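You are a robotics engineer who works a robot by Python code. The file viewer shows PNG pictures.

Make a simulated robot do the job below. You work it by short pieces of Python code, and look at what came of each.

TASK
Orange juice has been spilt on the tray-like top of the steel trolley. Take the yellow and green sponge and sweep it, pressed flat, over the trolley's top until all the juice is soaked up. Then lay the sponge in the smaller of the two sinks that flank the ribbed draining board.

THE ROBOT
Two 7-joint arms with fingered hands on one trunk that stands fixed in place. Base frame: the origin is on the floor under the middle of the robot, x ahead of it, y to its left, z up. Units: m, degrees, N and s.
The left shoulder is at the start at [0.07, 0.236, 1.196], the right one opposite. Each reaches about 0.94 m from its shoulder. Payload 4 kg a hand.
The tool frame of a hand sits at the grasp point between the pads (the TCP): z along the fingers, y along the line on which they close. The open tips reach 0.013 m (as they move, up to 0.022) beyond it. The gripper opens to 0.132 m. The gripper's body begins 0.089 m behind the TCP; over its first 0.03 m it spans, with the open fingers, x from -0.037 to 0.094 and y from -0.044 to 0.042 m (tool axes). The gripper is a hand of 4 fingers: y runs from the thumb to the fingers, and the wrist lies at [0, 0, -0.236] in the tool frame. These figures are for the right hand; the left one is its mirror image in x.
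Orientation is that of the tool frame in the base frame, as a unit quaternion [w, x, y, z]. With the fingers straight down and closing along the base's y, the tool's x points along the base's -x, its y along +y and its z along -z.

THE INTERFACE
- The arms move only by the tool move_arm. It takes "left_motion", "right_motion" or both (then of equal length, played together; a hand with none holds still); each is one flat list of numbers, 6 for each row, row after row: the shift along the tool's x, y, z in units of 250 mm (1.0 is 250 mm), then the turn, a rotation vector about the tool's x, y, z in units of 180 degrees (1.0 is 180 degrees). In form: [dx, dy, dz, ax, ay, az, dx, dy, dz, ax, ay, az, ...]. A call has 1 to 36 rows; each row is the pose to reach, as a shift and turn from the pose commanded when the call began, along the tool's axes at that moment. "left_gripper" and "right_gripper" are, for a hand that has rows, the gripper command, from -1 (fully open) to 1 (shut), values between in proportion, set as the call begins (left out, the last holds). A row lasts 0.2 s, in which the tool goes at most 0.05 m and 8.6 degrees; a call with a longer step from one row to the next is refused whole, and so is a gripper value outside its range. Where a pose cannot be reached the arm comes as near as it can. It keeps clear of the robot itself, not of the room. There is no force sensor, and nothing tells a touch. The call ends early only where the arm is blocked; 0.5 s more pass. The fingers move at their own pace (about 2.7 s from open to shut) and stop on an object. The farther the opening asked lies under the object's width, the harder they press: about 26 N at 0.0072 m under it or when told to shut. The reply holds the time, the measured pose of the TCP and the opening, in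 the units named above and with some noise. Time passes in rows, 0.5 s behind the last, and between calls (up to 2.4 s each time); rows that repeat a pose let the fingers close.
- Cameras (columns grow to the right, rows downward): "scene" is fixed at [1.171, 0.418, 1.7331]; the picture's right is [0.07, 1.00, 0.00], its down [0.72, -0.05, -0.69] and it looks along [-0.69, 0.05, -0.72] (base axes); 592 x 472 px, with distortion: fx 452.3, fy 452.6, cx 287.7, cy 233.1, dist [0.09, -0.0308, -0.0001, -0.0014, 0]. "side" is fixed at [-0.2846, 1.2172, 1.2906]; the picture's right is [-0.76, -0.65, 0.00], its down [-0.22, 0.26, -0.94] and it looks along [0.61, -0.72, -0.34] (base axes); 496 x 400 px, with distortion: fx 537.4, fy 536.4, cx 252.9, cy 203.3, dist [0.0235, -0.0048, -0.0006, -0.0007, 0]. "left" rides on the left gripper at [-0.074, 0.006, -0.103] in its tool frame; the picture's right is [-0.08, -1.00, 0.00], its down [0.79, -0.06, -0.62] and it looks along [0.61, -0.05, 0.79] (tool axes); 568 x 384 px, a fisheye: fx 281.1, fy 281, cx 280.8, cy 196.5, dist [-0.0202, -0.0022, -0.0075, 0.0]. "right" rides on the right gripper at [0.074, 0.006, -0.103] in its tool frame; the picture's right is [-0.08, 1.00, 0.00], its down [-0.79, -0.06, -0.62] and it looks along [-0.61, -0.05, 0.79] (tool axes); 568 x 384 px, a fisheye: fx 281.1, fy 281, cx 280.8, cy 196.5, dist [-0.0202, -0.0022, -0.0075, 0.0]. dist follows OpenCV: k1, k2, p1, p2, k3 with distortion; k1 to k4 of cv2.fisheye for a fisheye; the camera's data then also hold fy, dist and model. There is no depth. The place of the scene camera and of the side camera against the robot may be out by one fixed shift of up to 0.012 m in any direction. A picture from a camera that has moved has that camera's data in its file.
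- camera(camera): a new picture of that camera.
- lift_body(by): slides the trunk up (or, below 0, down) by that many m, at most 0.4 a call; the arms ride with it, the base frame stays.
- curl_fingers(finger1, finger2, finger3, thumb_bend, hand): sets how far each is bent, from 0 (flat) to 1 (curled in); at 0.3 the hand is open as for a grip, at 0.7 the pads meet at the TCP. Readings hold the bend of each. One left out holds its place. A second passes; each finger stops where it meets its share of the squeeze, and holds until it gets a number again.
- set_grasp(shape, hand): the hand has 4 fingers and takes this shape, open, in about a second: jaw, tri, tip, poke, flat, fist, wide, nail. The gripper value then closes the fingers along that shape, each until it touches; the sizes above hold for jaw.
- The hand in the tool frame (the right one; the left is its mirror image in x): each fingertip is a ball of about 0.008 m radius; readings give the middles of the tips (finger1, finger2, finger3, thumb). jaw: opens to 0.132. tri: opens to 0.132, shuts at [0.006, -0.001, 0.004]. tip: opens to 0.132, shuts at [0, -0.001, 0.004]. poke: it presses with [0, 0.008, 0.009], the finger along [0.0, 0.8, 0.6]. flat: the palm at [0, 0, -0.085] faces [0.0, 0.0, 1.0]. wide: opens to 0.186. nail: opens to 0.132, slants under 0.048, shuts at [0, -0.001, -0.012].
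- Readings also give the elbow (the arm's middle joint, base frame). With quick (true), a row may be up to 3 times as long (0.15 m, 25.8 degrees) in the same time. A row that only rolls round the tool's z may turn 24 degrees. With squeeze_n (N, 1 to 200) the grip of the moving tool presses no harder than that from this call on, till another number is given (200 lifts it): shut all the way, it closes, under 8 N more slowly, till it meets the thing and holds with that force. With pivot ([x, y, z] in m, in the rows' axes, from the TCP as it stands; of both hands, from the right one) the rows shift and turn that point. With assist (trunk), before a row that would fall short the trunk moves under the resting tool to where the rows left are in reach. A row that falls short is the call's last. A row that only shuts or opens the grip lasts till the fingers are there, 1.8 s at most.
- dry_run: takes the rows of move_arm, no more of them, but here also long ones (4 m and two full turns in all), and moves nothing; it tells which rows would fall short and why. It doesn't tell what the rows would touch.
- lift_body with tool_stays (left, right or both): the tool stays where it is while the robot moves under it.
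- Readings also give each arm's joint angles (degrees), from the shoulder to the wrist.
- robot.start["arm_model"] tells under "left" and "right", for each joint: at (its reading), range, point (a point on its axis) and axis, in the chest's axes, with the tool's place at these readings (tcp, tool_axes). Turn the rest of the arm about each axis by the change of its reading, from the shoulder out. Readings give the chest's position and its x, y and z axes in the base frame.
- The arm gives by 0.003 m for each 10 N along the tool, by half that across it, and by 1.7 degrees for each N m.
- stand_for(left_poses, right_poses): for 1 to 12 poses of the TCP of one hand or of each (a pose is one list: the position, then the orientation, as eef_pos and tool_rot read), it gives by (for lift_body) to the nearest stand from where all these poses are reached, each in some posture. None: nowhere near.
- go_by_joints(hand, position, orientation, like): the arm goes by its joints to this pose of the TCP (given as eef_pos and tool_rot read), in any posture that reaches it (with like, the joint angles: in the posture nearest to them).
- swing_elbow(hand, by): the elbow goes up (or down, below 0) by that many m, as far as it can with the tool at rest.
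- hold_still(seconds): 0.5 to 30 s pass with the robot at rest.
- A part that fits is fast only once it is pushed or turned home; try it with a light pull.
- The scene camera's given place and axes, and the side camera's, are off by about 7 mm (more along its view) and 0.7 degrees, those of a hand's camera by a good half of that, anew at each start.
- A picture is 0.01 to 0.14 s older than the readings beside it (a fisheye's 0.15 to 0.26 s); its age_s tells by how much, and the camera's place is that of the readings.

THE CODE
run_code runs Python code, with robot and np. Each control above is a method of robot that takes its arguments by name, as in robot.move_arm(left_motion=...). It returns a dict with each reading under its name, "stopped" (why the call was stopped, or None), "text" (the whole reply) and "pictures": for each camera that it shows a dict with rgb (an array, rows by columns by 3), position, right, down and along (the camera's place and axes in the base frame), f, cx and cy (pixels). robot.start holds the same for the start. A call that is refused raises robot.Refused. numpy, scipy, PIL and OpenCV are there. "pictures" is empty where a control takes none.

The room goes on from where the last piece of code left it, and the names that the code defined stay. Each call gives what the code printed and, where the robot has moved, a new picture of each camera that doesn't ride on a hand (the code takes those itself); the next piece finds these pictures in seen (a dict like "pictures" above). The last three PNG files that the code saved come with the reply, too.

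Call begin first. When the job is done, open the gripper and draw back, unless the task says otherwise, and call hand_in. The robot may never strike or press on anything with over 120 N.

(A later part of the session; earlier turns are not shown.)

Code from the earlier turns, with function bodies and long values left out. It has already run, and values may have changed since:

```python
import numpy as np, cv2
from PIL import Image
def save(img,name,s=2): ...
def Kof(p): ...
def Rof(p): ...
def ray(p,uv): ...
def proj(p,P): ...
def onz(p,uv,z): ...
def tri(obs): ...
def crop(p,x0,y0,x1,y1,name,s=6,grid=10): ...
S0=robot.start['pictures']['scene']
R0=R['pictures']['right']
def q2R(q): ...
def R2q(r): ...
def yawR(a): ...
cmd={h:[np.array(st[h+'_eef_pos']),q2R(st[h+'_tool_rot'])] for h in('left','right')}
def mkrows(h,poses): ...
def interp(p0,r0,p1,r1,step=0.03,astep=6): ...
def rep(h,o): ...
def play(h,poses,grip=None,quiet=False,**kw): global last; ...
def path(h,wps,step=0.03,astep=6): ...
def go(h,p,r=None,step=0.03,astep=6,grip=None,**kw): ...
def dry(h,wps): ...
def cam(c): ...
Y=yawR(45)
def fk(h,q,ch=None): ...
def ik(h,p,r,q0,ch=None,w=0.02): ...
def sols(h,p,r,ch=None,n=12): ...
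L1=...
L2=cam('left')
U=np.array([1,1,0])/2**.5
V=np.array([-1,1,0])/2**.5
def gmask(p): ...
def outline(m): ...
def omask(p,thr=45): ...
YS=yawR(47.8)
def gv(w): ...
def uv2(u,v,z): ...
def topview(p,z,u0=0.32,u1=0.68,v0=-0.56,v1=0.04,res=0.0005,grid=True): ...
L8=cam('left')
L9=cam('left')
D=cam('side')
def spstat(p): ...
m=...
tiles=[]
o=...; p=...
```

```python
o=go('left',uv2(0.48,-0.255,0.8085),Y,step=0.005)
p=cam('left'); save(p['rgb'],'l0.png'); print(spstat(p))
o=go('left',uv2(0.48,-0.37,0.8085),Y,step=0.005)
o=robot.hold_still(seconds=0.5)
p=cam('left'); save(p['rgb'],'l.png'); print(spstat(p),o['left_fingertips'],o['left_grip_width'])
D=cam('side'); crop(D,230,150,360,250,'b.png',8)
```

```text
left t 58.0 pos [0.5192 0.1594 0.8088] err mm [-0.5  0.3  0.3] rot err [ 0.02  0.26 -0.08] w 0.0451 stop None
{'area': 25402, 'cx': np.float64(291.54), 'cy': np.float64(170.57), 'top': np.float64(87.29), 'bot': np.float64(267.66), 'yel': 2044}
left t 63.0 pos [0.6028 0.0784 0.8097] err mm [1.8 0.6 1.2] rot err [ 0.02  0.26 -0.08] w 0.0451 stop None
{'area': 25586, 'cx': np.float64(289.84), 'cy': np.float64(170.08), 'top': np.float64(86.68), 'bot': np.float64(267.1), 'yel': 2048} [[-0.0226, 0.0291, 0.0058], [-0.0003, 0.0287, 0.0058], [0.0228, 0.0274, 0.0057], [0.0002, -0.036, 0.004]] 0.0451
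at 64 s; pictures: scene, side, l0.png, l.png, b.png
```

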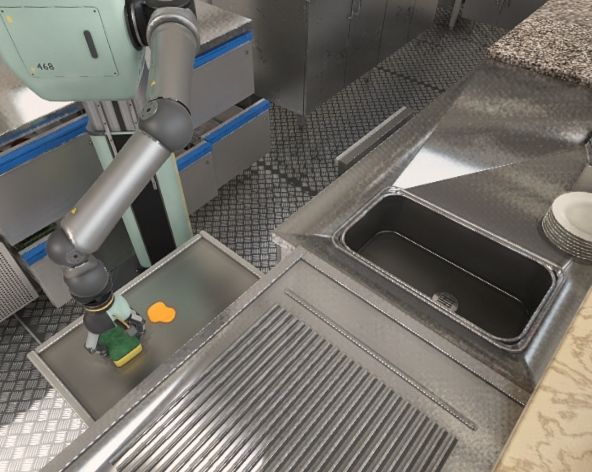

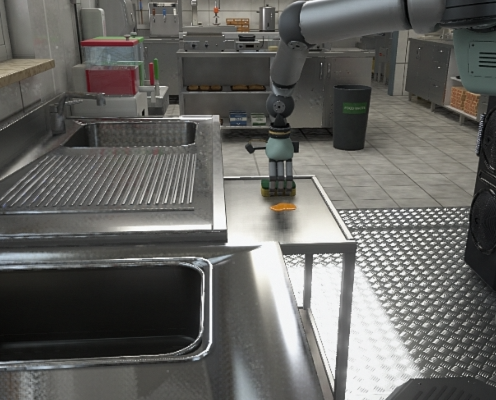

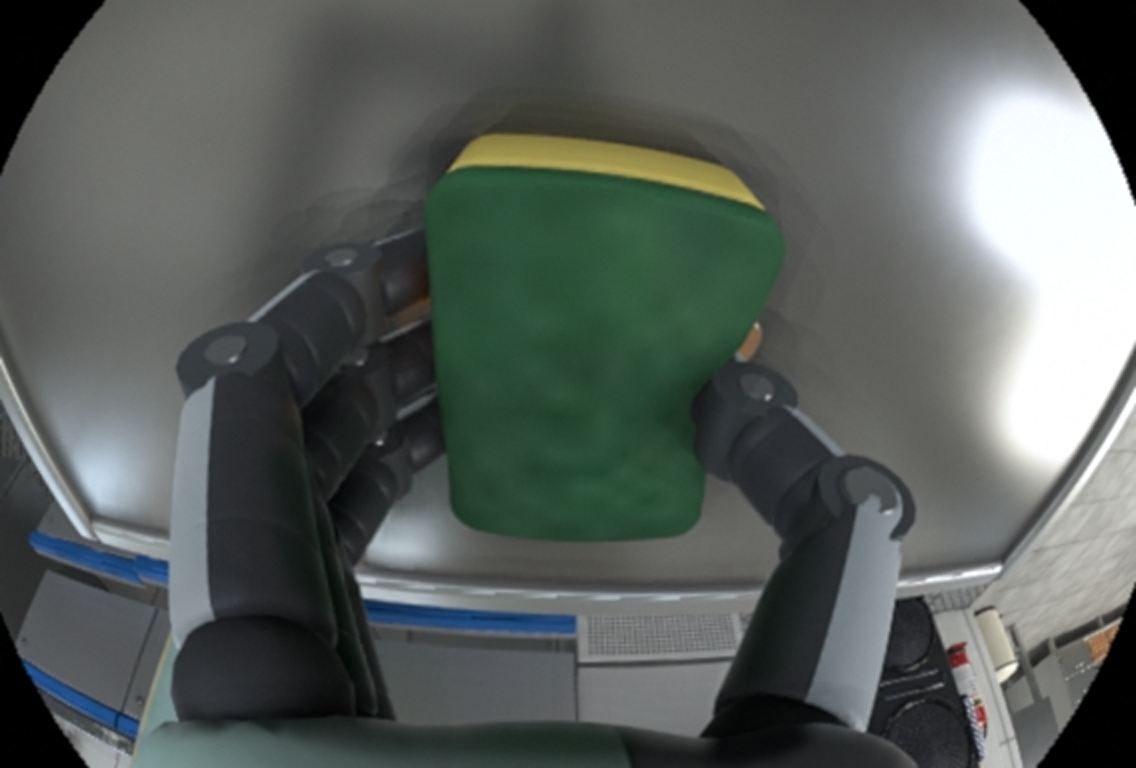

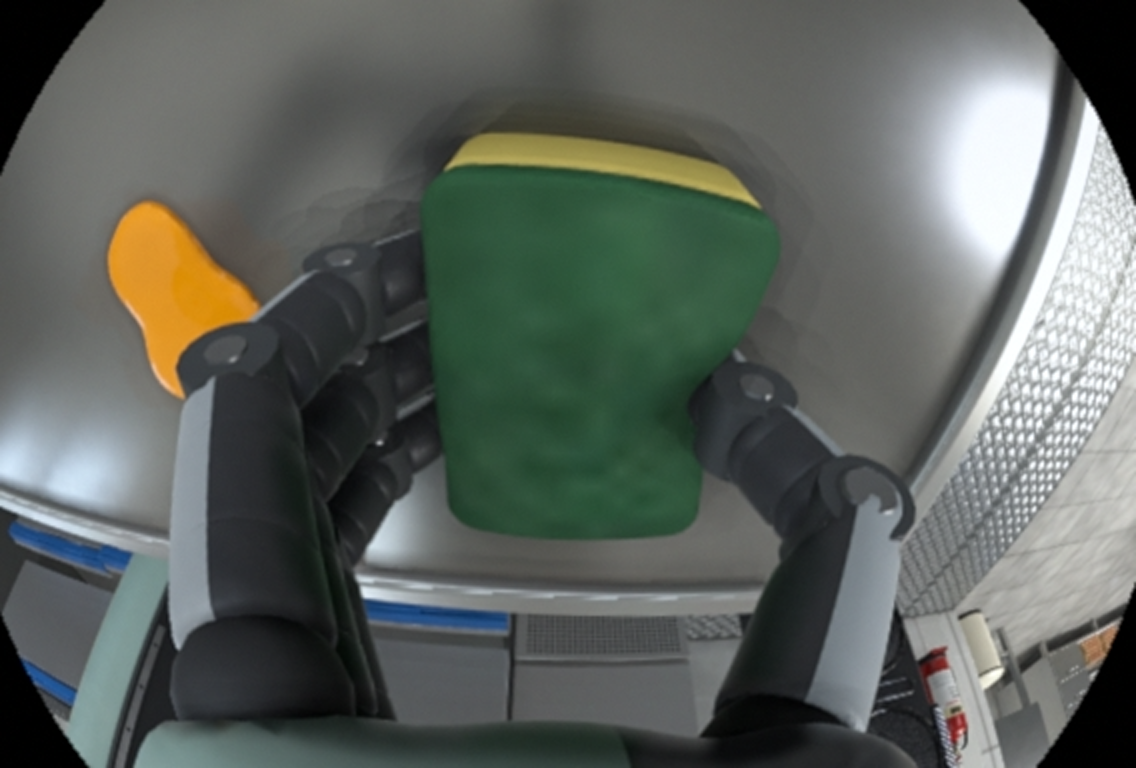

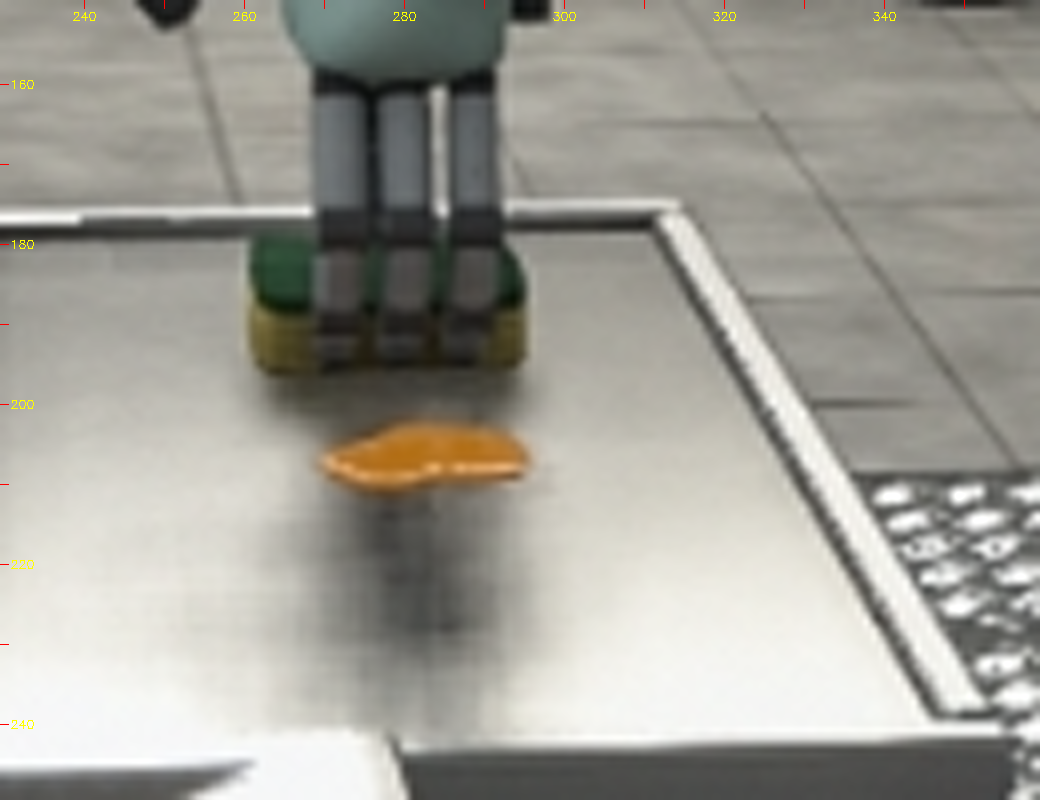

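```python
def parea(p):
    im=p['rgb'][280:345,130:195].astype(int); m=(im[...,0]-im[...,2]>110)&(im[...,0]-im[...,1]>35)
    return int(m.sum()), (im[m].mean(0).round() if m.any() else None)
print('start',parea(S0),'now',parea(seen['scene']))
tiles=[cv2.resize(x['rgb'][280:345,130:195],None,fx=6,fy=6,interpolation=cv2.INTER_CUBIC) for x in (S0,seen['scene'])]
for v in (-0.15,-0.37,-0.15,-0.37):
    o=go('left',uv2(0.48,v,0.8085),Y,step=0.008)
    S=cam('scene'); print(parea(S)); tiles.append(cv2.resize(S['rgb'][280:345,130:195],None,fx=6,fy=6,interpolation=cv2.INTER_CUBIC))
Image.fromarray(np.vstack([np.hstack(tiles[:3]),np.hstack(tiles[3:])])).save('b.png')
p=cam('left'); save(p['rgb'],'l.png'); print(spstat(p),o['left_fingertips'],o['left_grip_width'])
```

```text
start (449, array([246., 177.,  74.])) now (415, array([245., 170.,  65.]))
left t 69.6 pos [0.4457 0.2328 0.8105] err mm [ 0.2 -0.5  2. ] rot err [-0.11 -0.04 -0.08] w 0.0448 stop None
(410, array([249., 180.,  76.]))
left t 75.6 pos [0.602  0.0769 0.809 ] err mm [ 1.  -0.9  0.5] rot err [ 0.32  0.13 -0.08] w 0.0449 stop None
(410, array([246., 169.,  65.]))
left t 81.5 pos [0.444  0.2324 0.8098] err mm [-1.5 -0.9  1.3] rot err [ 0.    0.   -0.08] w 0.0447 stop None
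(410, array([249., 180.,  76.]))
left t 87.5 pos [0.6008 0.0777 0.81  ] err mm [-0.2 -0.1  1.5] rot err [0.17 0.19 0.03] w 0.0448 stop None
(408, array([246., 169.,  64.]))
{'area': 25659, 'cx': np.float64(290.34), 'cy': np.float64(169.72), 'top': np.float64(86.01), 'bot': np.float64(267.0), 'yel': 1994} [[-0.0229, 0.0281, 0.0057], [0.0004, 0.0283, 0.0048], [0.0233, 0.0272, 0.0061], [0.0002, -0.036, 0.004]] 0.0448
at 87 s; pictures: scene, side, b.png, l.png
```

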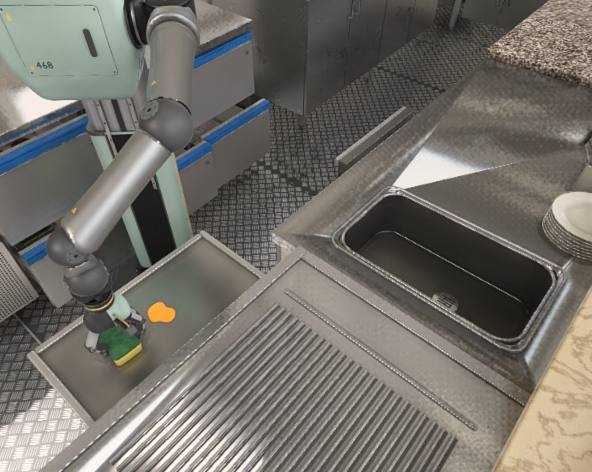

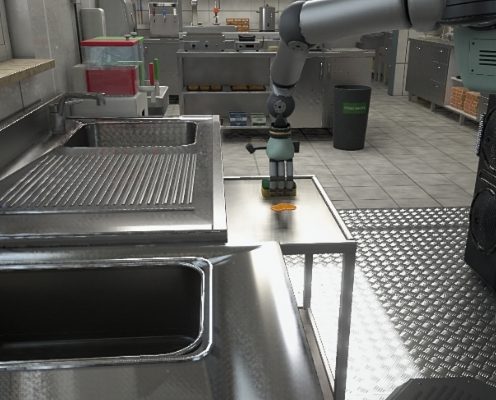

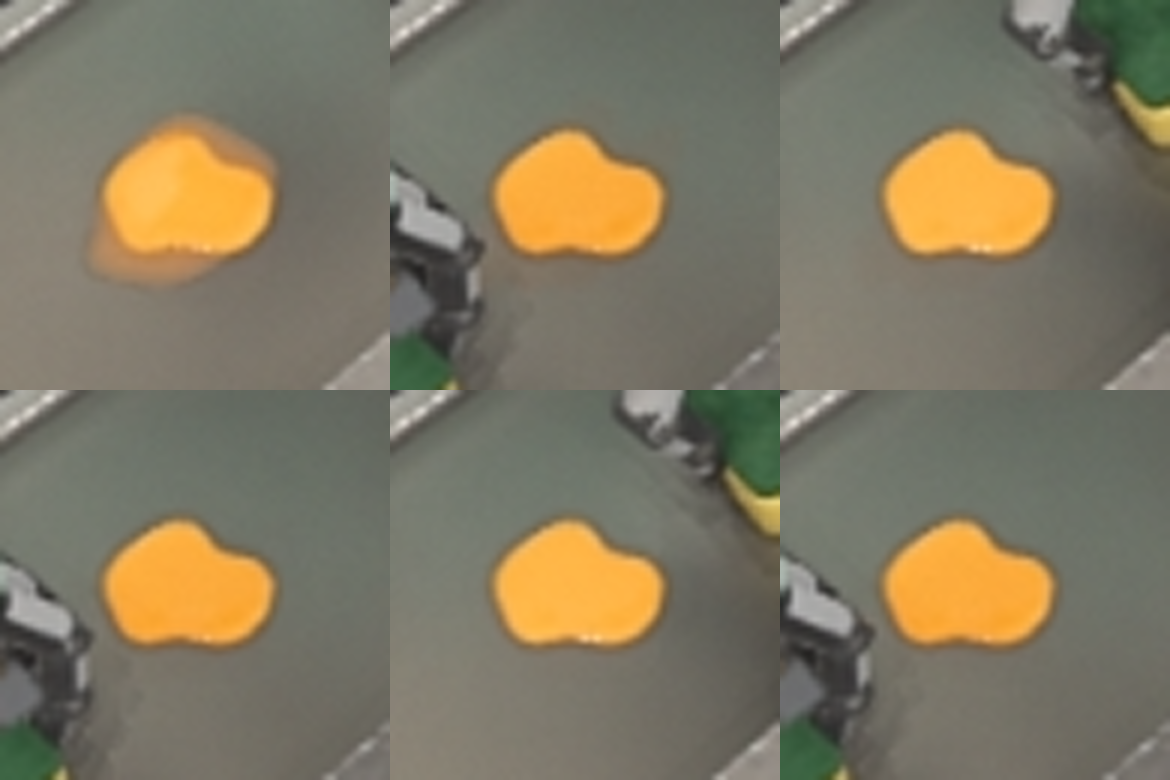

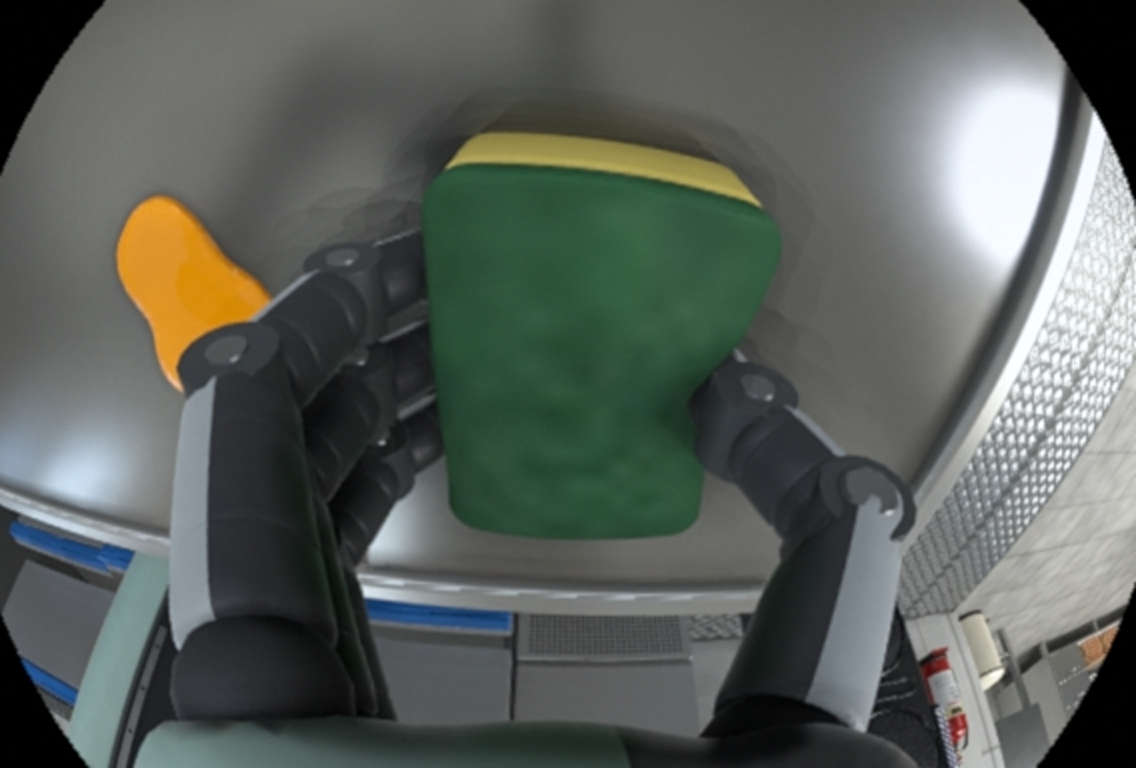

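```python
for z in (0.812,0.816,0.83):
    o=go('left',uv2(0.48,-0.37,z),Y,step=0.003)
    o=robot.hold_still(seconds=0.5)
    p=cam('left'); print(z,spstat(p),o['left_fingertips'],o['left_grip_width'])
save(p['rgb'],'l.png')
D=cam('side'); crop(D,230,150,360,250,'b.png',8)
```

```text
left t 88.5 pos [0.6009 0.077  0.8144] err mm [-0.1 -0.8  2.4] rot err [ 0.02  0.26 -0.08] w 0.0451 stop None
0.812 {'area': 24767, 'cx': np.float64(291.62), 'cy': np.float64(167.29), 'top': np.float64(84.06), 'bot': np.float64(262.95), 'yel': 1665} [[-0.0229, 0.0281, 0.0057], [0.0004, 0.0283, 0.0048], [0.0233, 0.0272, 0.0061], [0.0002, -0.036, 0.004]] 0.0451
left t 89.7 pos [0.6013 0.078  0.8162] err mm [0.3 0.2 0.2] rot err [-0.04  0.11 -0.08] w 0.0451 stop None
0.816 {'area': 24575, 'cx': np.float64(292.8), 'cy': np.float64(166.16), 'top': np.float64(82.78), 'bot': np.float64(261.25), 'yel': 1587} [[-0.0229, 0.0281, 0.0057], [0.0004, 0.0283, 0.0048], [0.0233, 0.0272, 0.0061], [0.0002, -0.036, 0.004]] 0.0451
left t 91.6 pos [0.601  0.0786 0.8311] err mm [-0.   0.8  1.1] rot err [-0.04  0.11 -0.08] w 0.0451 stop None
0.83 {'area': 24496, 'cx': np.float64(292.81), 'cy': np.float64(165.94), 'top': np.float64(82.68), 'bot': np.float64(260.96), 'yel': 1598} [[-0.0229, 0.0281, 0.0057], [0.0004, 0.0283, 0.0048], [0.0233, 0.0272, 0.0061], [0.0002, -0.036, 0.004]] 0.0451
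at 92 s; pictures: scene, side, l.png, b.png
```

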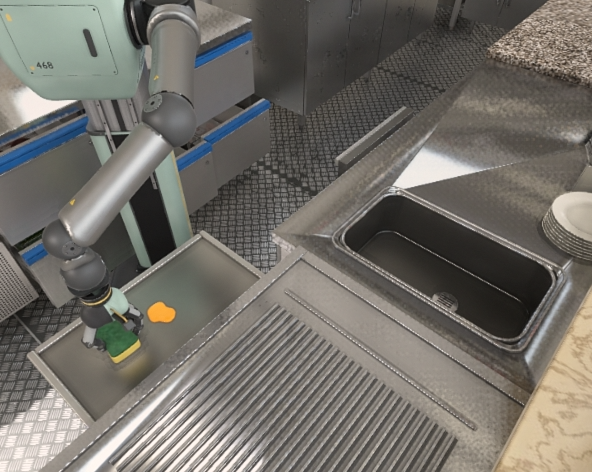

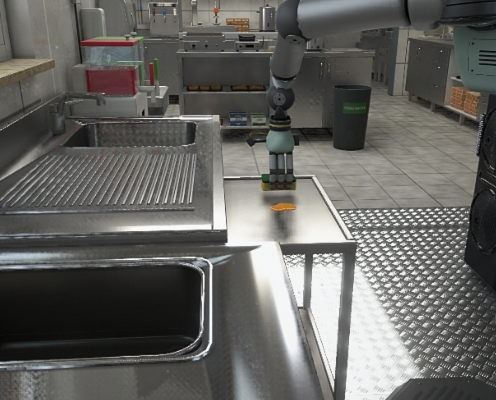

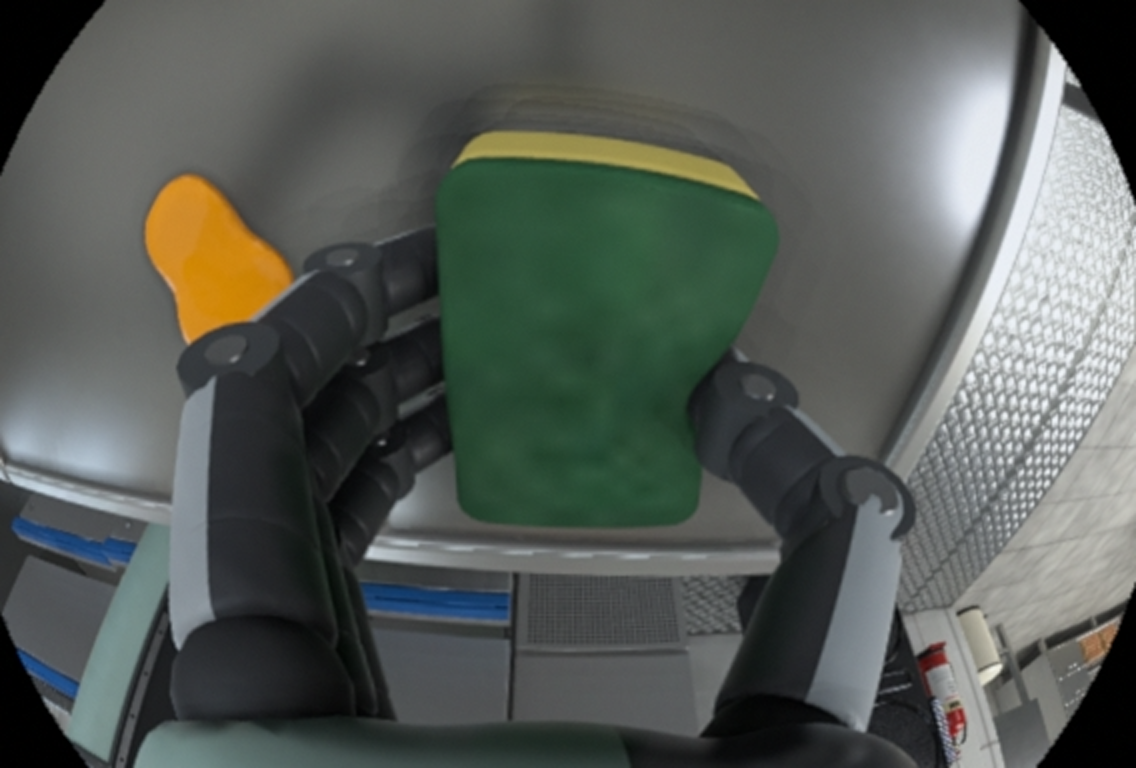

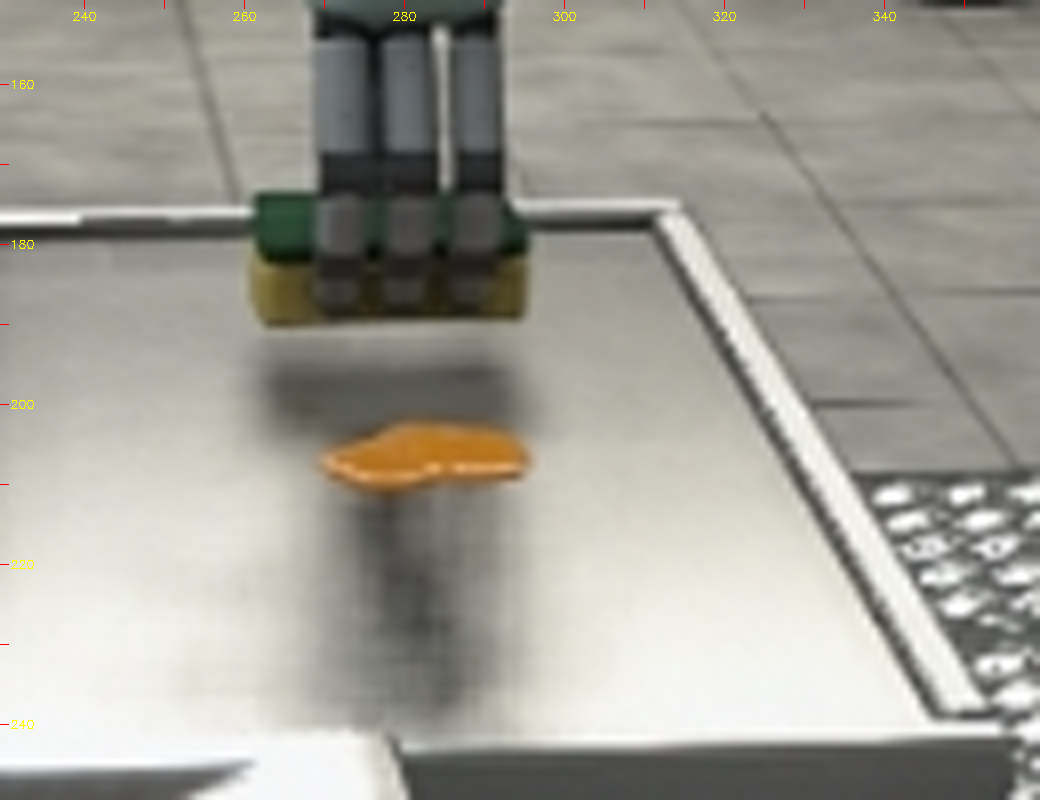

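```python
o=go('left',uv2(0.48,-0.37,0.812),Y,step=0.004)
o=play('left',[tuple(cmd['left'])]*5,grip=gv(0.078))
o=robot.hold_still(seconds=0.5); print(o['left_fingertips'],o['left_grip_width'])
p=cam('left'); save(p['rgb'],'l0.png')
for z in (0.819,0.821,0.823):
    P=onz(p,outline(gmask(p)),z); r=cv2.minAreaRect((np.c_[P@U,P@V]*1000).astype(np.float32)); print(z,r)
o=go('left',uv2(0.48,-0.37,0.818),Y,step=0.003)
D=cam('side'); crop(D,230,150,360,250,'b.png',8)
```

```text
left t 93.4 pos [0.6001 0.0773 0.8135] err mm [-0.9 -0.5  1.5] rot err [0.11 0.04 0.03] w 0.0451 stop None
left t 95.2 pos [0.6    0.0771 0.8113] err mm [-1.  -0.7 -0.7] rot err [ 0.06  0.15 -0.18] w 0.0787 stop None
[[-0.0232, 0.0463, 0.0048], [0.0001, 0.0468, 0.0046], [0.0229, 0.0472, 0.0045], [0.0002, -0.0485, 0.0035]] 0.0781
0.819 ((477.7125549316406, -372.48040771484375), (98.31665802001953, 66.97193908691406), 0.4513159394264221)
0.821 ((479.25152587890625, -372.31866455078125), (96.30194091796875, 65.59962463378906), 0.45137715339660645)
0.823 ((480.7905578613281, -372.1568298339844), (94.28733825683594, 64.2271728515625), 0.45125535130500793)
left t 96.6 pos [0.6002 0.0762 0.8183] err mm [-0.8 -1.6  0.3] rot err [ 0.06  0.15 -0.18] w 0.0781 stop None
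at 97 s; pictures: scene, side, l0.png, b.png
```

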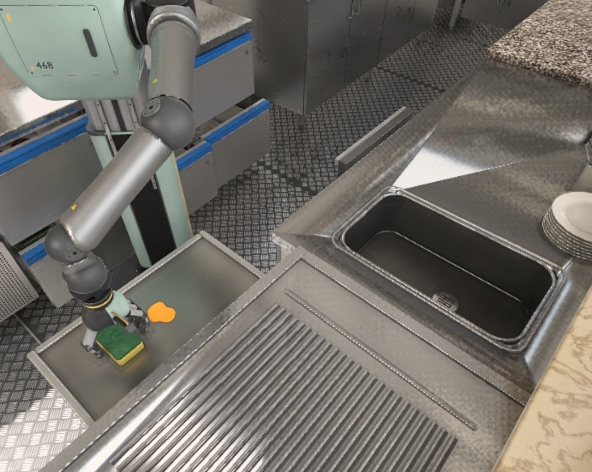

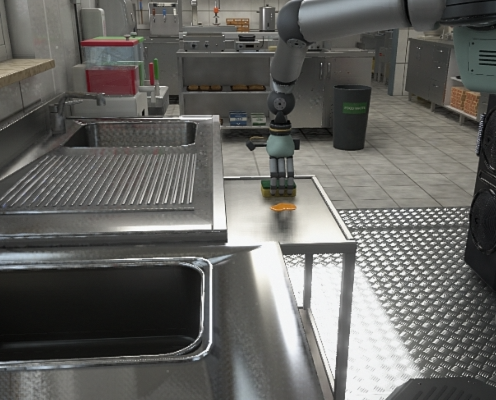

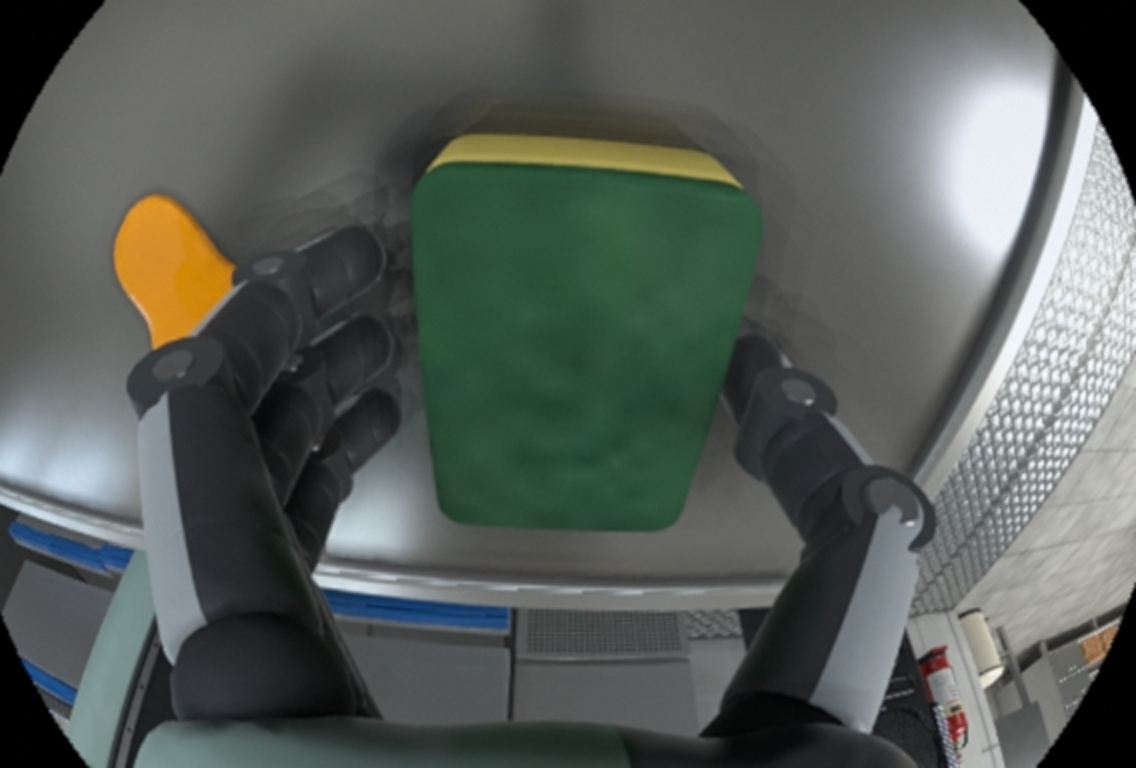

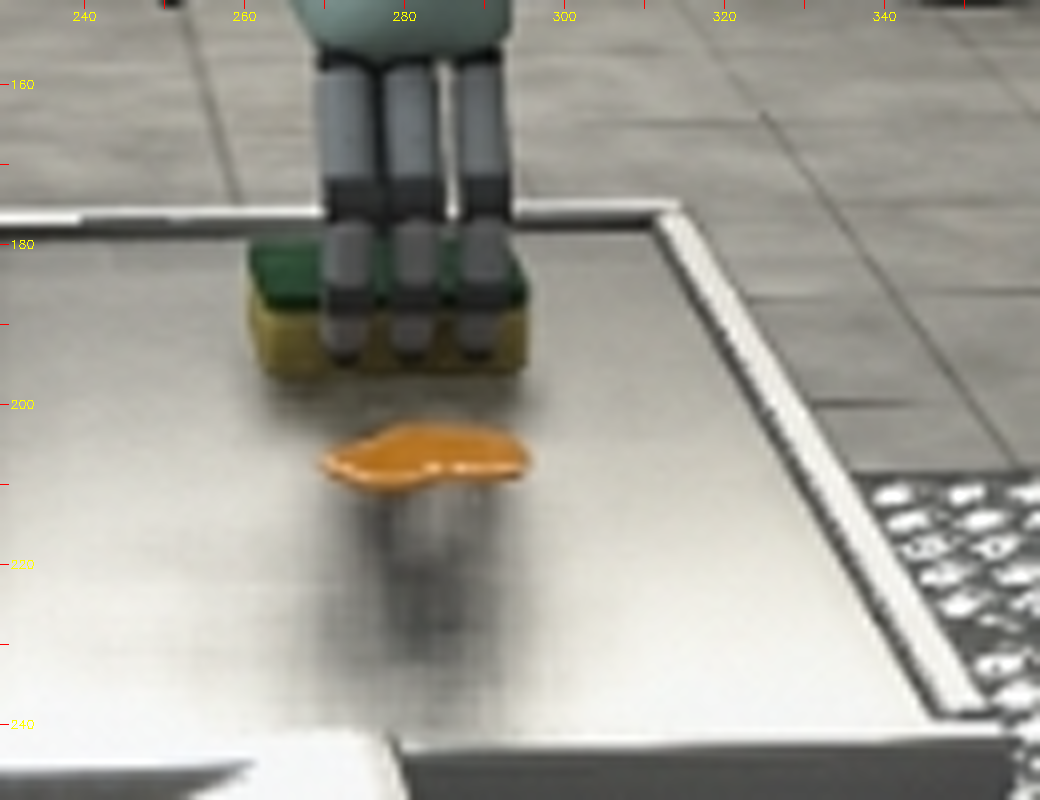

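```python
o=go('left',uv2(0.481,-0.371,0.818),Y)
o=play('left',[tuple(cmd['left'])]*8,grip=gv(0.043),squeeze_n=18)
for k in range(2):
    o=robot.hold_still(seconds=1.0); print(o['left_fingertips'],o['left_grip_width'],o['left_bend'])
p=cam('left'); print(spstat(p)); save(p['rgb'],'l0.png')
tiles=[]
for z in (0.818,0.816,0.814,0.812,0.810,0.808):
    o=go('left',uv2(0.481,-0.371,z),Y,step=0.003,quiet=True)
    o=robot.hold_still(seconds=0.5)
    p=cam('left'); print(z,round((o['left_eef_pos'][2]-z)*1000,1),spstat(p),o['left_fingertips'][1],o['left_fingertips'][3],o['left_grip_width'])
    tiles.append(cv2.resize(cam('side')['rgb'][165:215,250:305],None,fx=7,fy=7,interpolation=cv2.INTER_CUBIC))
Image.fromarray(np.vstack([np.hstack(tiles[:3]),np.hstack(tiles[3:])])).save('b.png'); save(p['rgb'],'l.png')
```

```text
left t 97.0 pos [0.6021 0.0776 0.818 ] err mm [-0.4 -0.2  0. ] rot err [-0.04  0.11  0.03] w 0.0781 stop None
left t 99.5 pos [0.6018 0.0776 0.8183] err mm [-0.7 -0.2  0.3] rot err [ 0.06  0.15 -0.08] w 0.0408 stop None
[[-0.0232, 0.0281, 0.0061], [0.0, 0.0269, 0.0069], [0.0232, 0.0272, 0.0064], [-0.0001, -0.0346, 0.0041]] 0.043 [0.58, 0.58, 0.58, 0.55]
[[-0.0232, 0.0281, 0.0061], [0.0, 0.0269, 0.0069], [0.0232, 0.0272, 0.0064], [-0.0001, -0.0346, 0.0041]] 0.043 [0.58, 0.58, 0.58, 0.55]
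{'area': 22787, 'cx': np.float64(292.25), 'cy': np.float64(162.56), 'top': np.float64(80.7), 'bot': np.float64(255.86), 'yel': 1463}
0.818 0.3 {'area': 22543, 'cx': np.float64(292.2), 'cy': np.float64(162.34), 'top': np.float64(80.95), 'bot': np.float64(255.54), 'yel': 1390} [0.0, 0.0269, 0.0069] [-0.0001, -0.0346, 0.0041] 0.043
0.816 1.3 {'area': 22840, 'cx': np.float64(291.99), 'cy': np.float64(163.75), 'top': np.float64(82.21), 'bot': np.float64(257.42), 'yel': 1459} [0.0, 0.0269, 0.0069] [-0.0001, -0.0346, 0.0041] 0.043
0.814 0.7 {'area': 23100, 'cx': np.float64(291.66), 'cy': np.float64(165.15), 'top': np.float64(83.44), 'bot': np.float64(259.56), 'yel': 1567} [0.0, 0.0269, 0.0069] [-0.0001, -0.0346, 0.0041] 0.0432
0.812 3.1 {'area': 23203, 'cx': np.float64(291.25), 'cy': np.float64(166.2), 'top': np.float64(84.59), 'bot': np.float64(261.24), 'yel': 1675} [0.0, 0.0269, 0.0069] [-0.0001, -0.0346, 0.0041] 0.0432
0.81 3.1 {'area': 23120, 'cx': np.float64(291.55), 'cy': np.float64(167.23), 'top': np.float64(86.06), 'bot': np.float64(263.19), 'yel': 1794} [0.0, 0.0269, 0.0069] [-0.0001, -0.0346, 0.0041] 0.0433
0.808 2.2 {'area': 23829, 'cx': np.float64(291.18), 'cy': np.float64(169.66), 'top': np.float64(87.5), 'bot': np.float64(265.95), 'yel': 2012} [0.0, 0.0269, 0.0069] [-0.0001, -0.0346, 0.0041] 0.0431
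at 107 s; pictures: scene, side, l0.png, b.png, l.png
```

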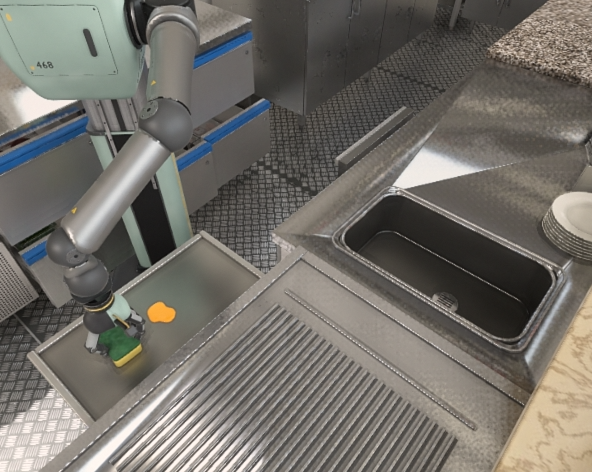

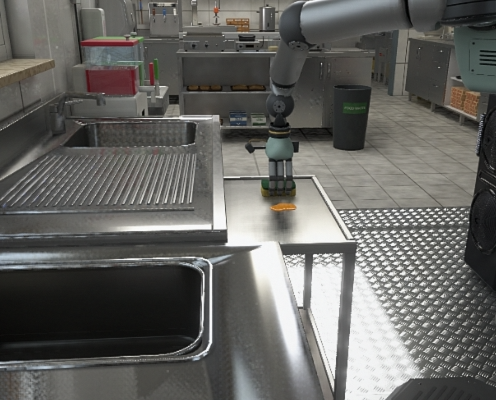

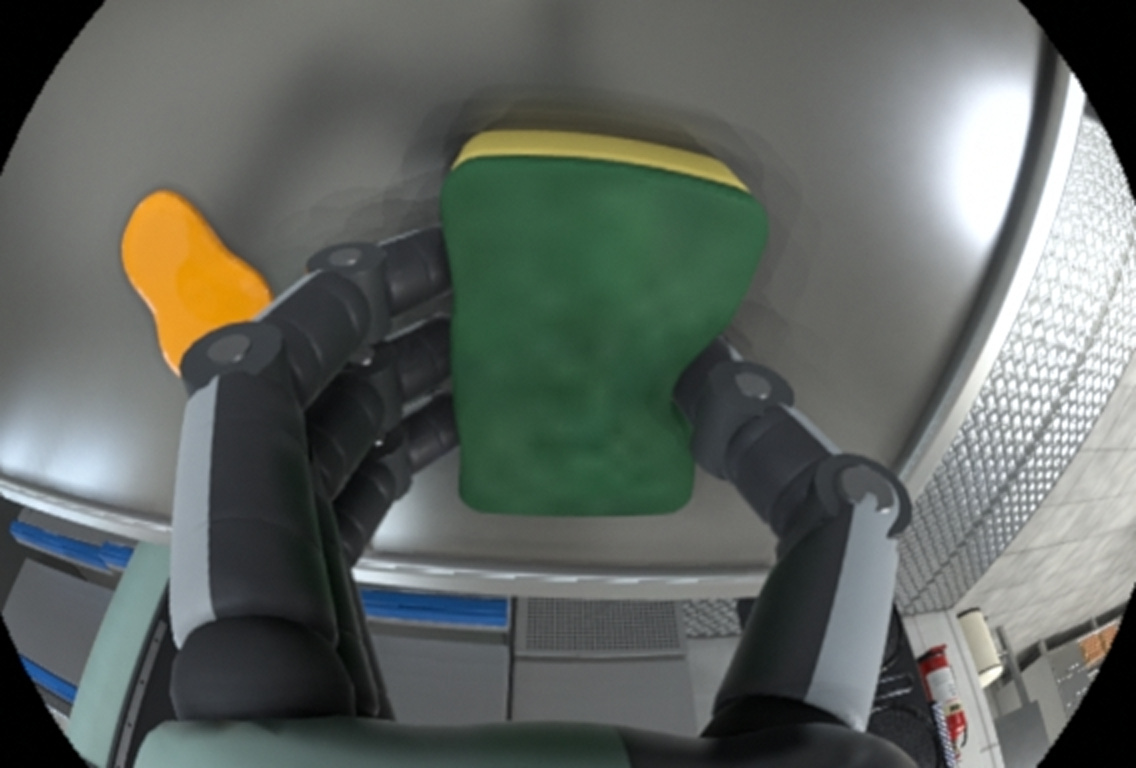

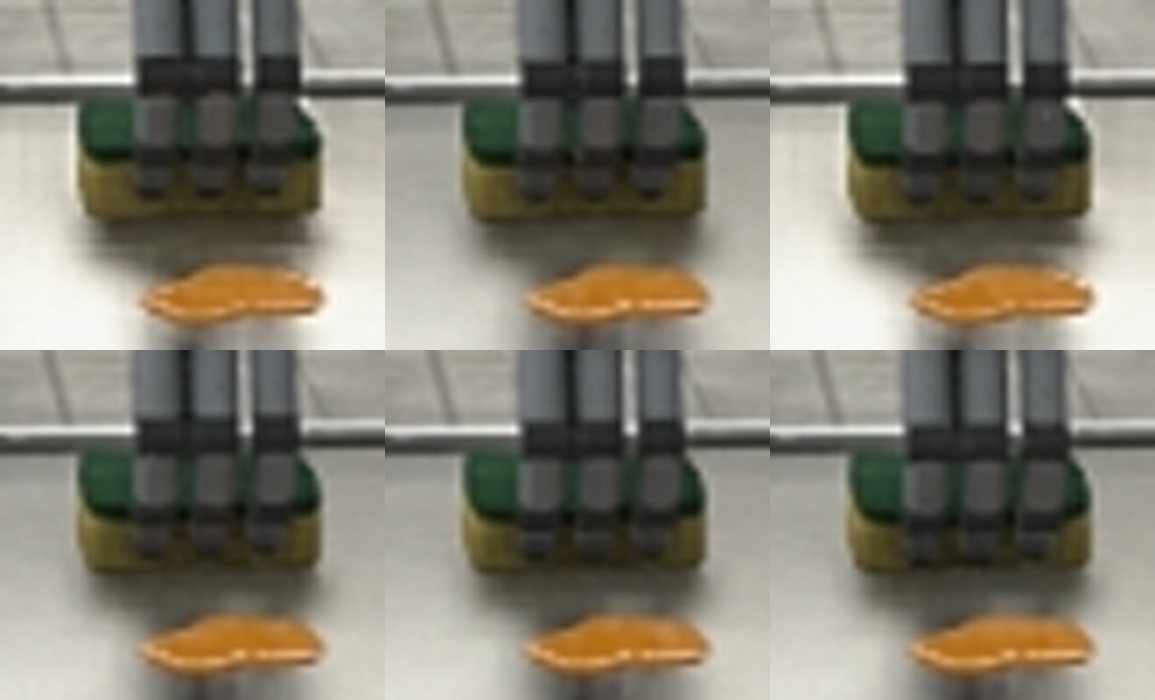

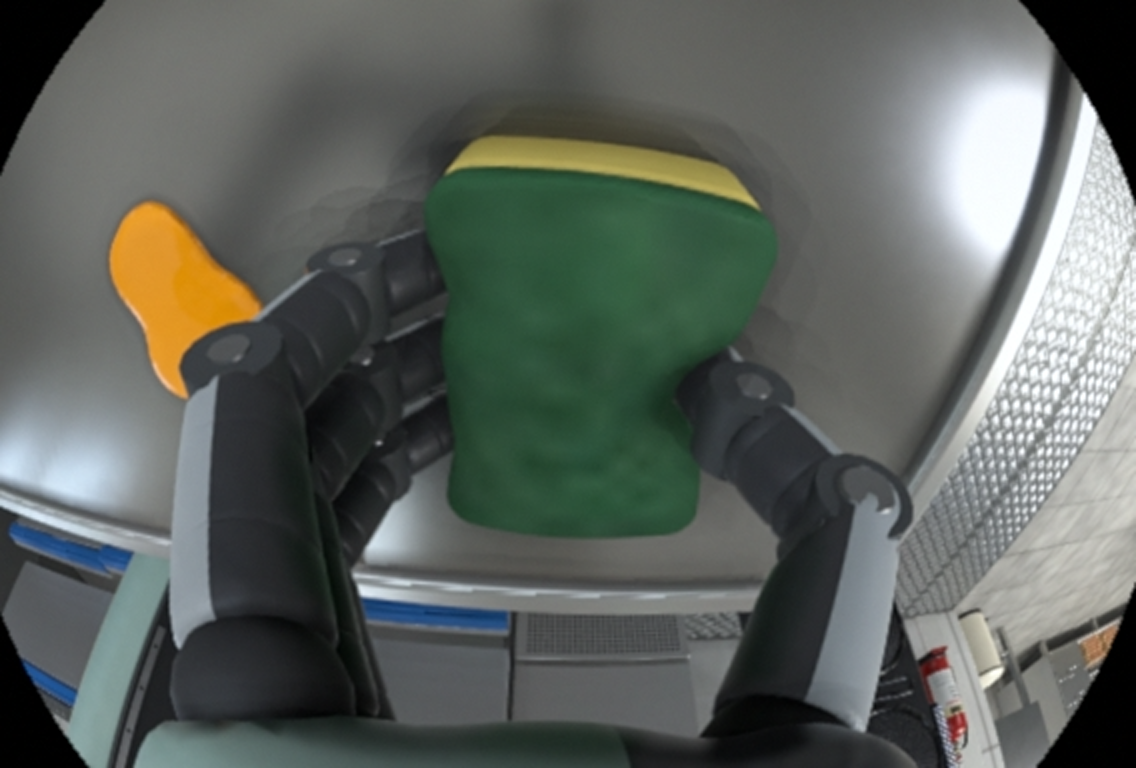

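```python
def tile(x): return cv2.resize(x['rgb'][270:355,120:205],None,fx=6,fy=6,interpolation=cv2.INTER_CUBIC)
tiles=[]
for v in (-0.15,-0.37):
    o=go('left',uv2(0.481,v,0.808),Y,step=0.008)
    S=cam('scene'); print(parea(S)); tiles.append(tile(S))
Image.fromarray(np.hstack(tiles)).save('b.png')
p=cam('left'); save(p['rgb'],'l.png'); print(spstat(p),o['left_fingertips'],o['left_grip_width'])
```

```text
left t 113.4 pos [0.4477 0.2337 0.811 ] err mm [ 1.5 -0.4  3. ] rot err [-0.06 -0.15 -0.08] w 0.0431 stop None
(407, array([249., 181.,  76.]))
left t 119.5 pos [0.6005 0.0783 0.8104] err mm [-1.2 -0.2  2.4] rot err [ 0.17  0.19 -0.08] w 0.0425 stop None
(411, array([246., 170.,  65.]))
{'area': 23539, 'cx': np.float64(290.01), 'cy': np.float64(168.71), 'top': np.float64(87.41), 'bot': np.float64(266.44), 'yel': 2222} [[-0.0226, 0.0269, 0.0056], [0.0, 0.0273, 0.0063], [0.0238, 0.0268, 0.0061], [0.0002, -0.0337, 0.004]] 0.0425
at 119 s; pictures: scene, side, b.png, l.png
```

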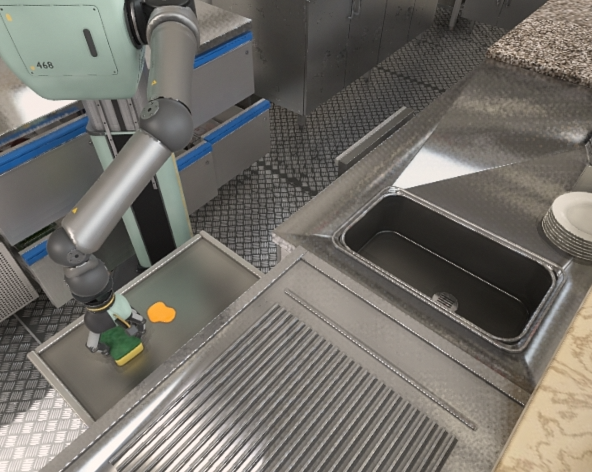

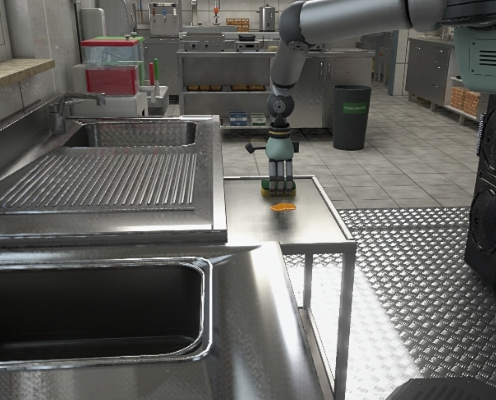

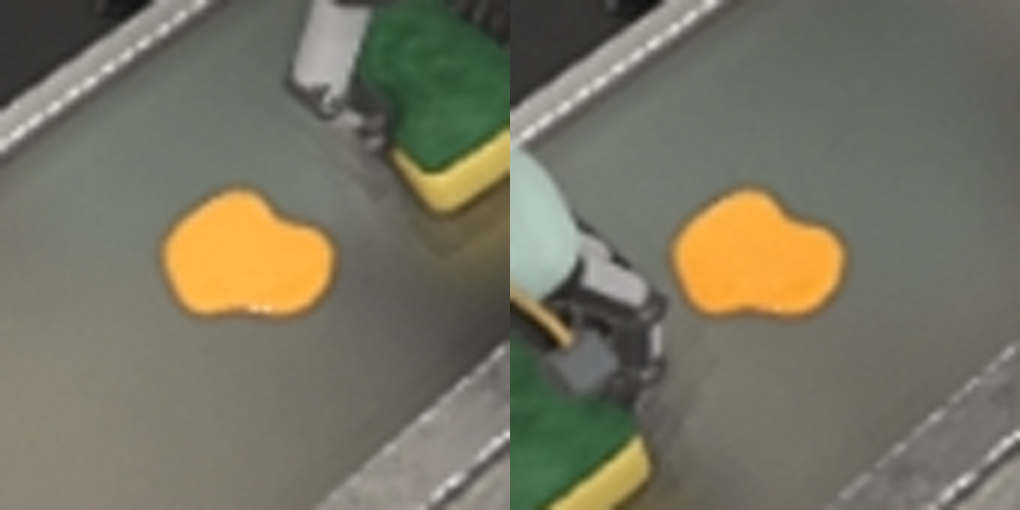

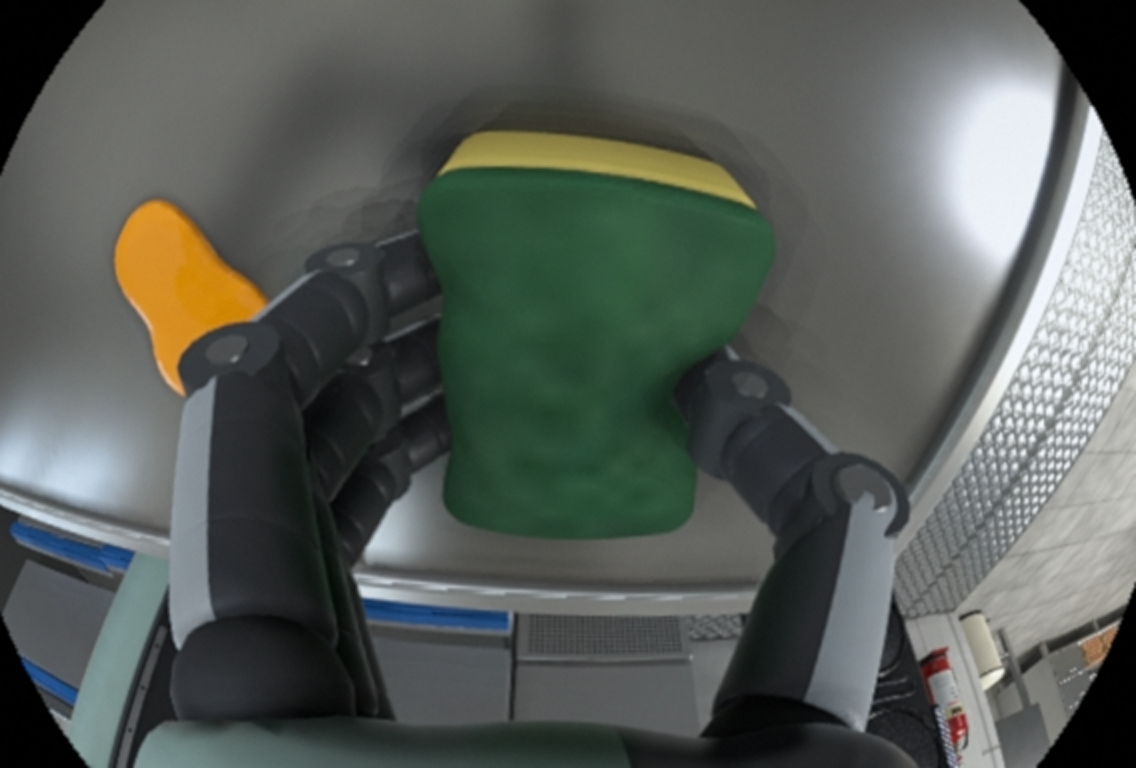

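```python
tiles=[]
o=go('left',uv2(0.481,-0.257,0.808),Y,step=0.008)
o=robot.hold_still(seconds=10)
o=go('left',uv2(0.481,-0.37,0.808),Y,step=0.008)
S=cam('scene'); print(parea(S)); tiles.append(tile(S))
o=go('left',uv2(0.481,-0.28,0.808),Y,step=0.01)
poses=[(uv2(0.481+0.02*np.sin(a),-0.258-0.022*np.cos(a),0.808),Y) for a in np.arange(1,33)*2*np.pi/8]
o=play('left',poses)
o=go('left',uv2(0.481,-0.37,0.808),Y,step=0.01)
S=cam('scene'); print(parea(S)); tiles.append(tile(S))
Image.fromarray(np.hstack(tiles)).save('b.png')
p=cam('left'); save(p['rgb'],'l.png'); print(spstat(p),o['left_fingertips'],o['left_grip_width'])
```

```text
left t 122.8 pos [0.5229 0.1582 0.8117] err mm [ 1.1 -0.2  3.7] rot err [-0.17 -0.19 -0.08] w 0.0426 stop None
left t 136.3 pos [0.6004 0.0795 0.811 ] err mm [-1.3  1.   3. ] rot err [0.27 0.24 0.03] w 0.0424 stop None
(411, array([246., 170.,  65.]))
left t 138.4 pos [0.5387 0.1408 0.812 ] err mm [ 0.6 -1.3  4. ] rot err [-0.06 -0.15 -0.08] w 0.0426 stop None
left t 145.2 pos [0.5356 0.1414 0.8088] err mm [-2.5 -0.7  0.8] rot err [ 0.02  0.26 -0.23] w 0.0424 stop None
left t 147.4 pos [0.6001 0.0803 0.8098] err mm [-1.6  1.8  1.8] rot err [ 0.12  0.3  -0.18] w 0.0423 stop None
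(410, array([246., 169.,  65.]))
{'area': 23944, 'cx': np.float64(289.24), 'cy': np.float64(169.39), 'top': np.float64(87.16), 'bot': np.float64(266.24), 'yel': 2209} [[-0.0226, 0.0286, 0.0062], [0.0003, 0.0284, 0.0068], [0.0231, 0.0288, 0.0062], [0.0, -0.0356, 0.0037]] 0.0423
at 147 s; pictures: scene, side, b.png, l.png
```

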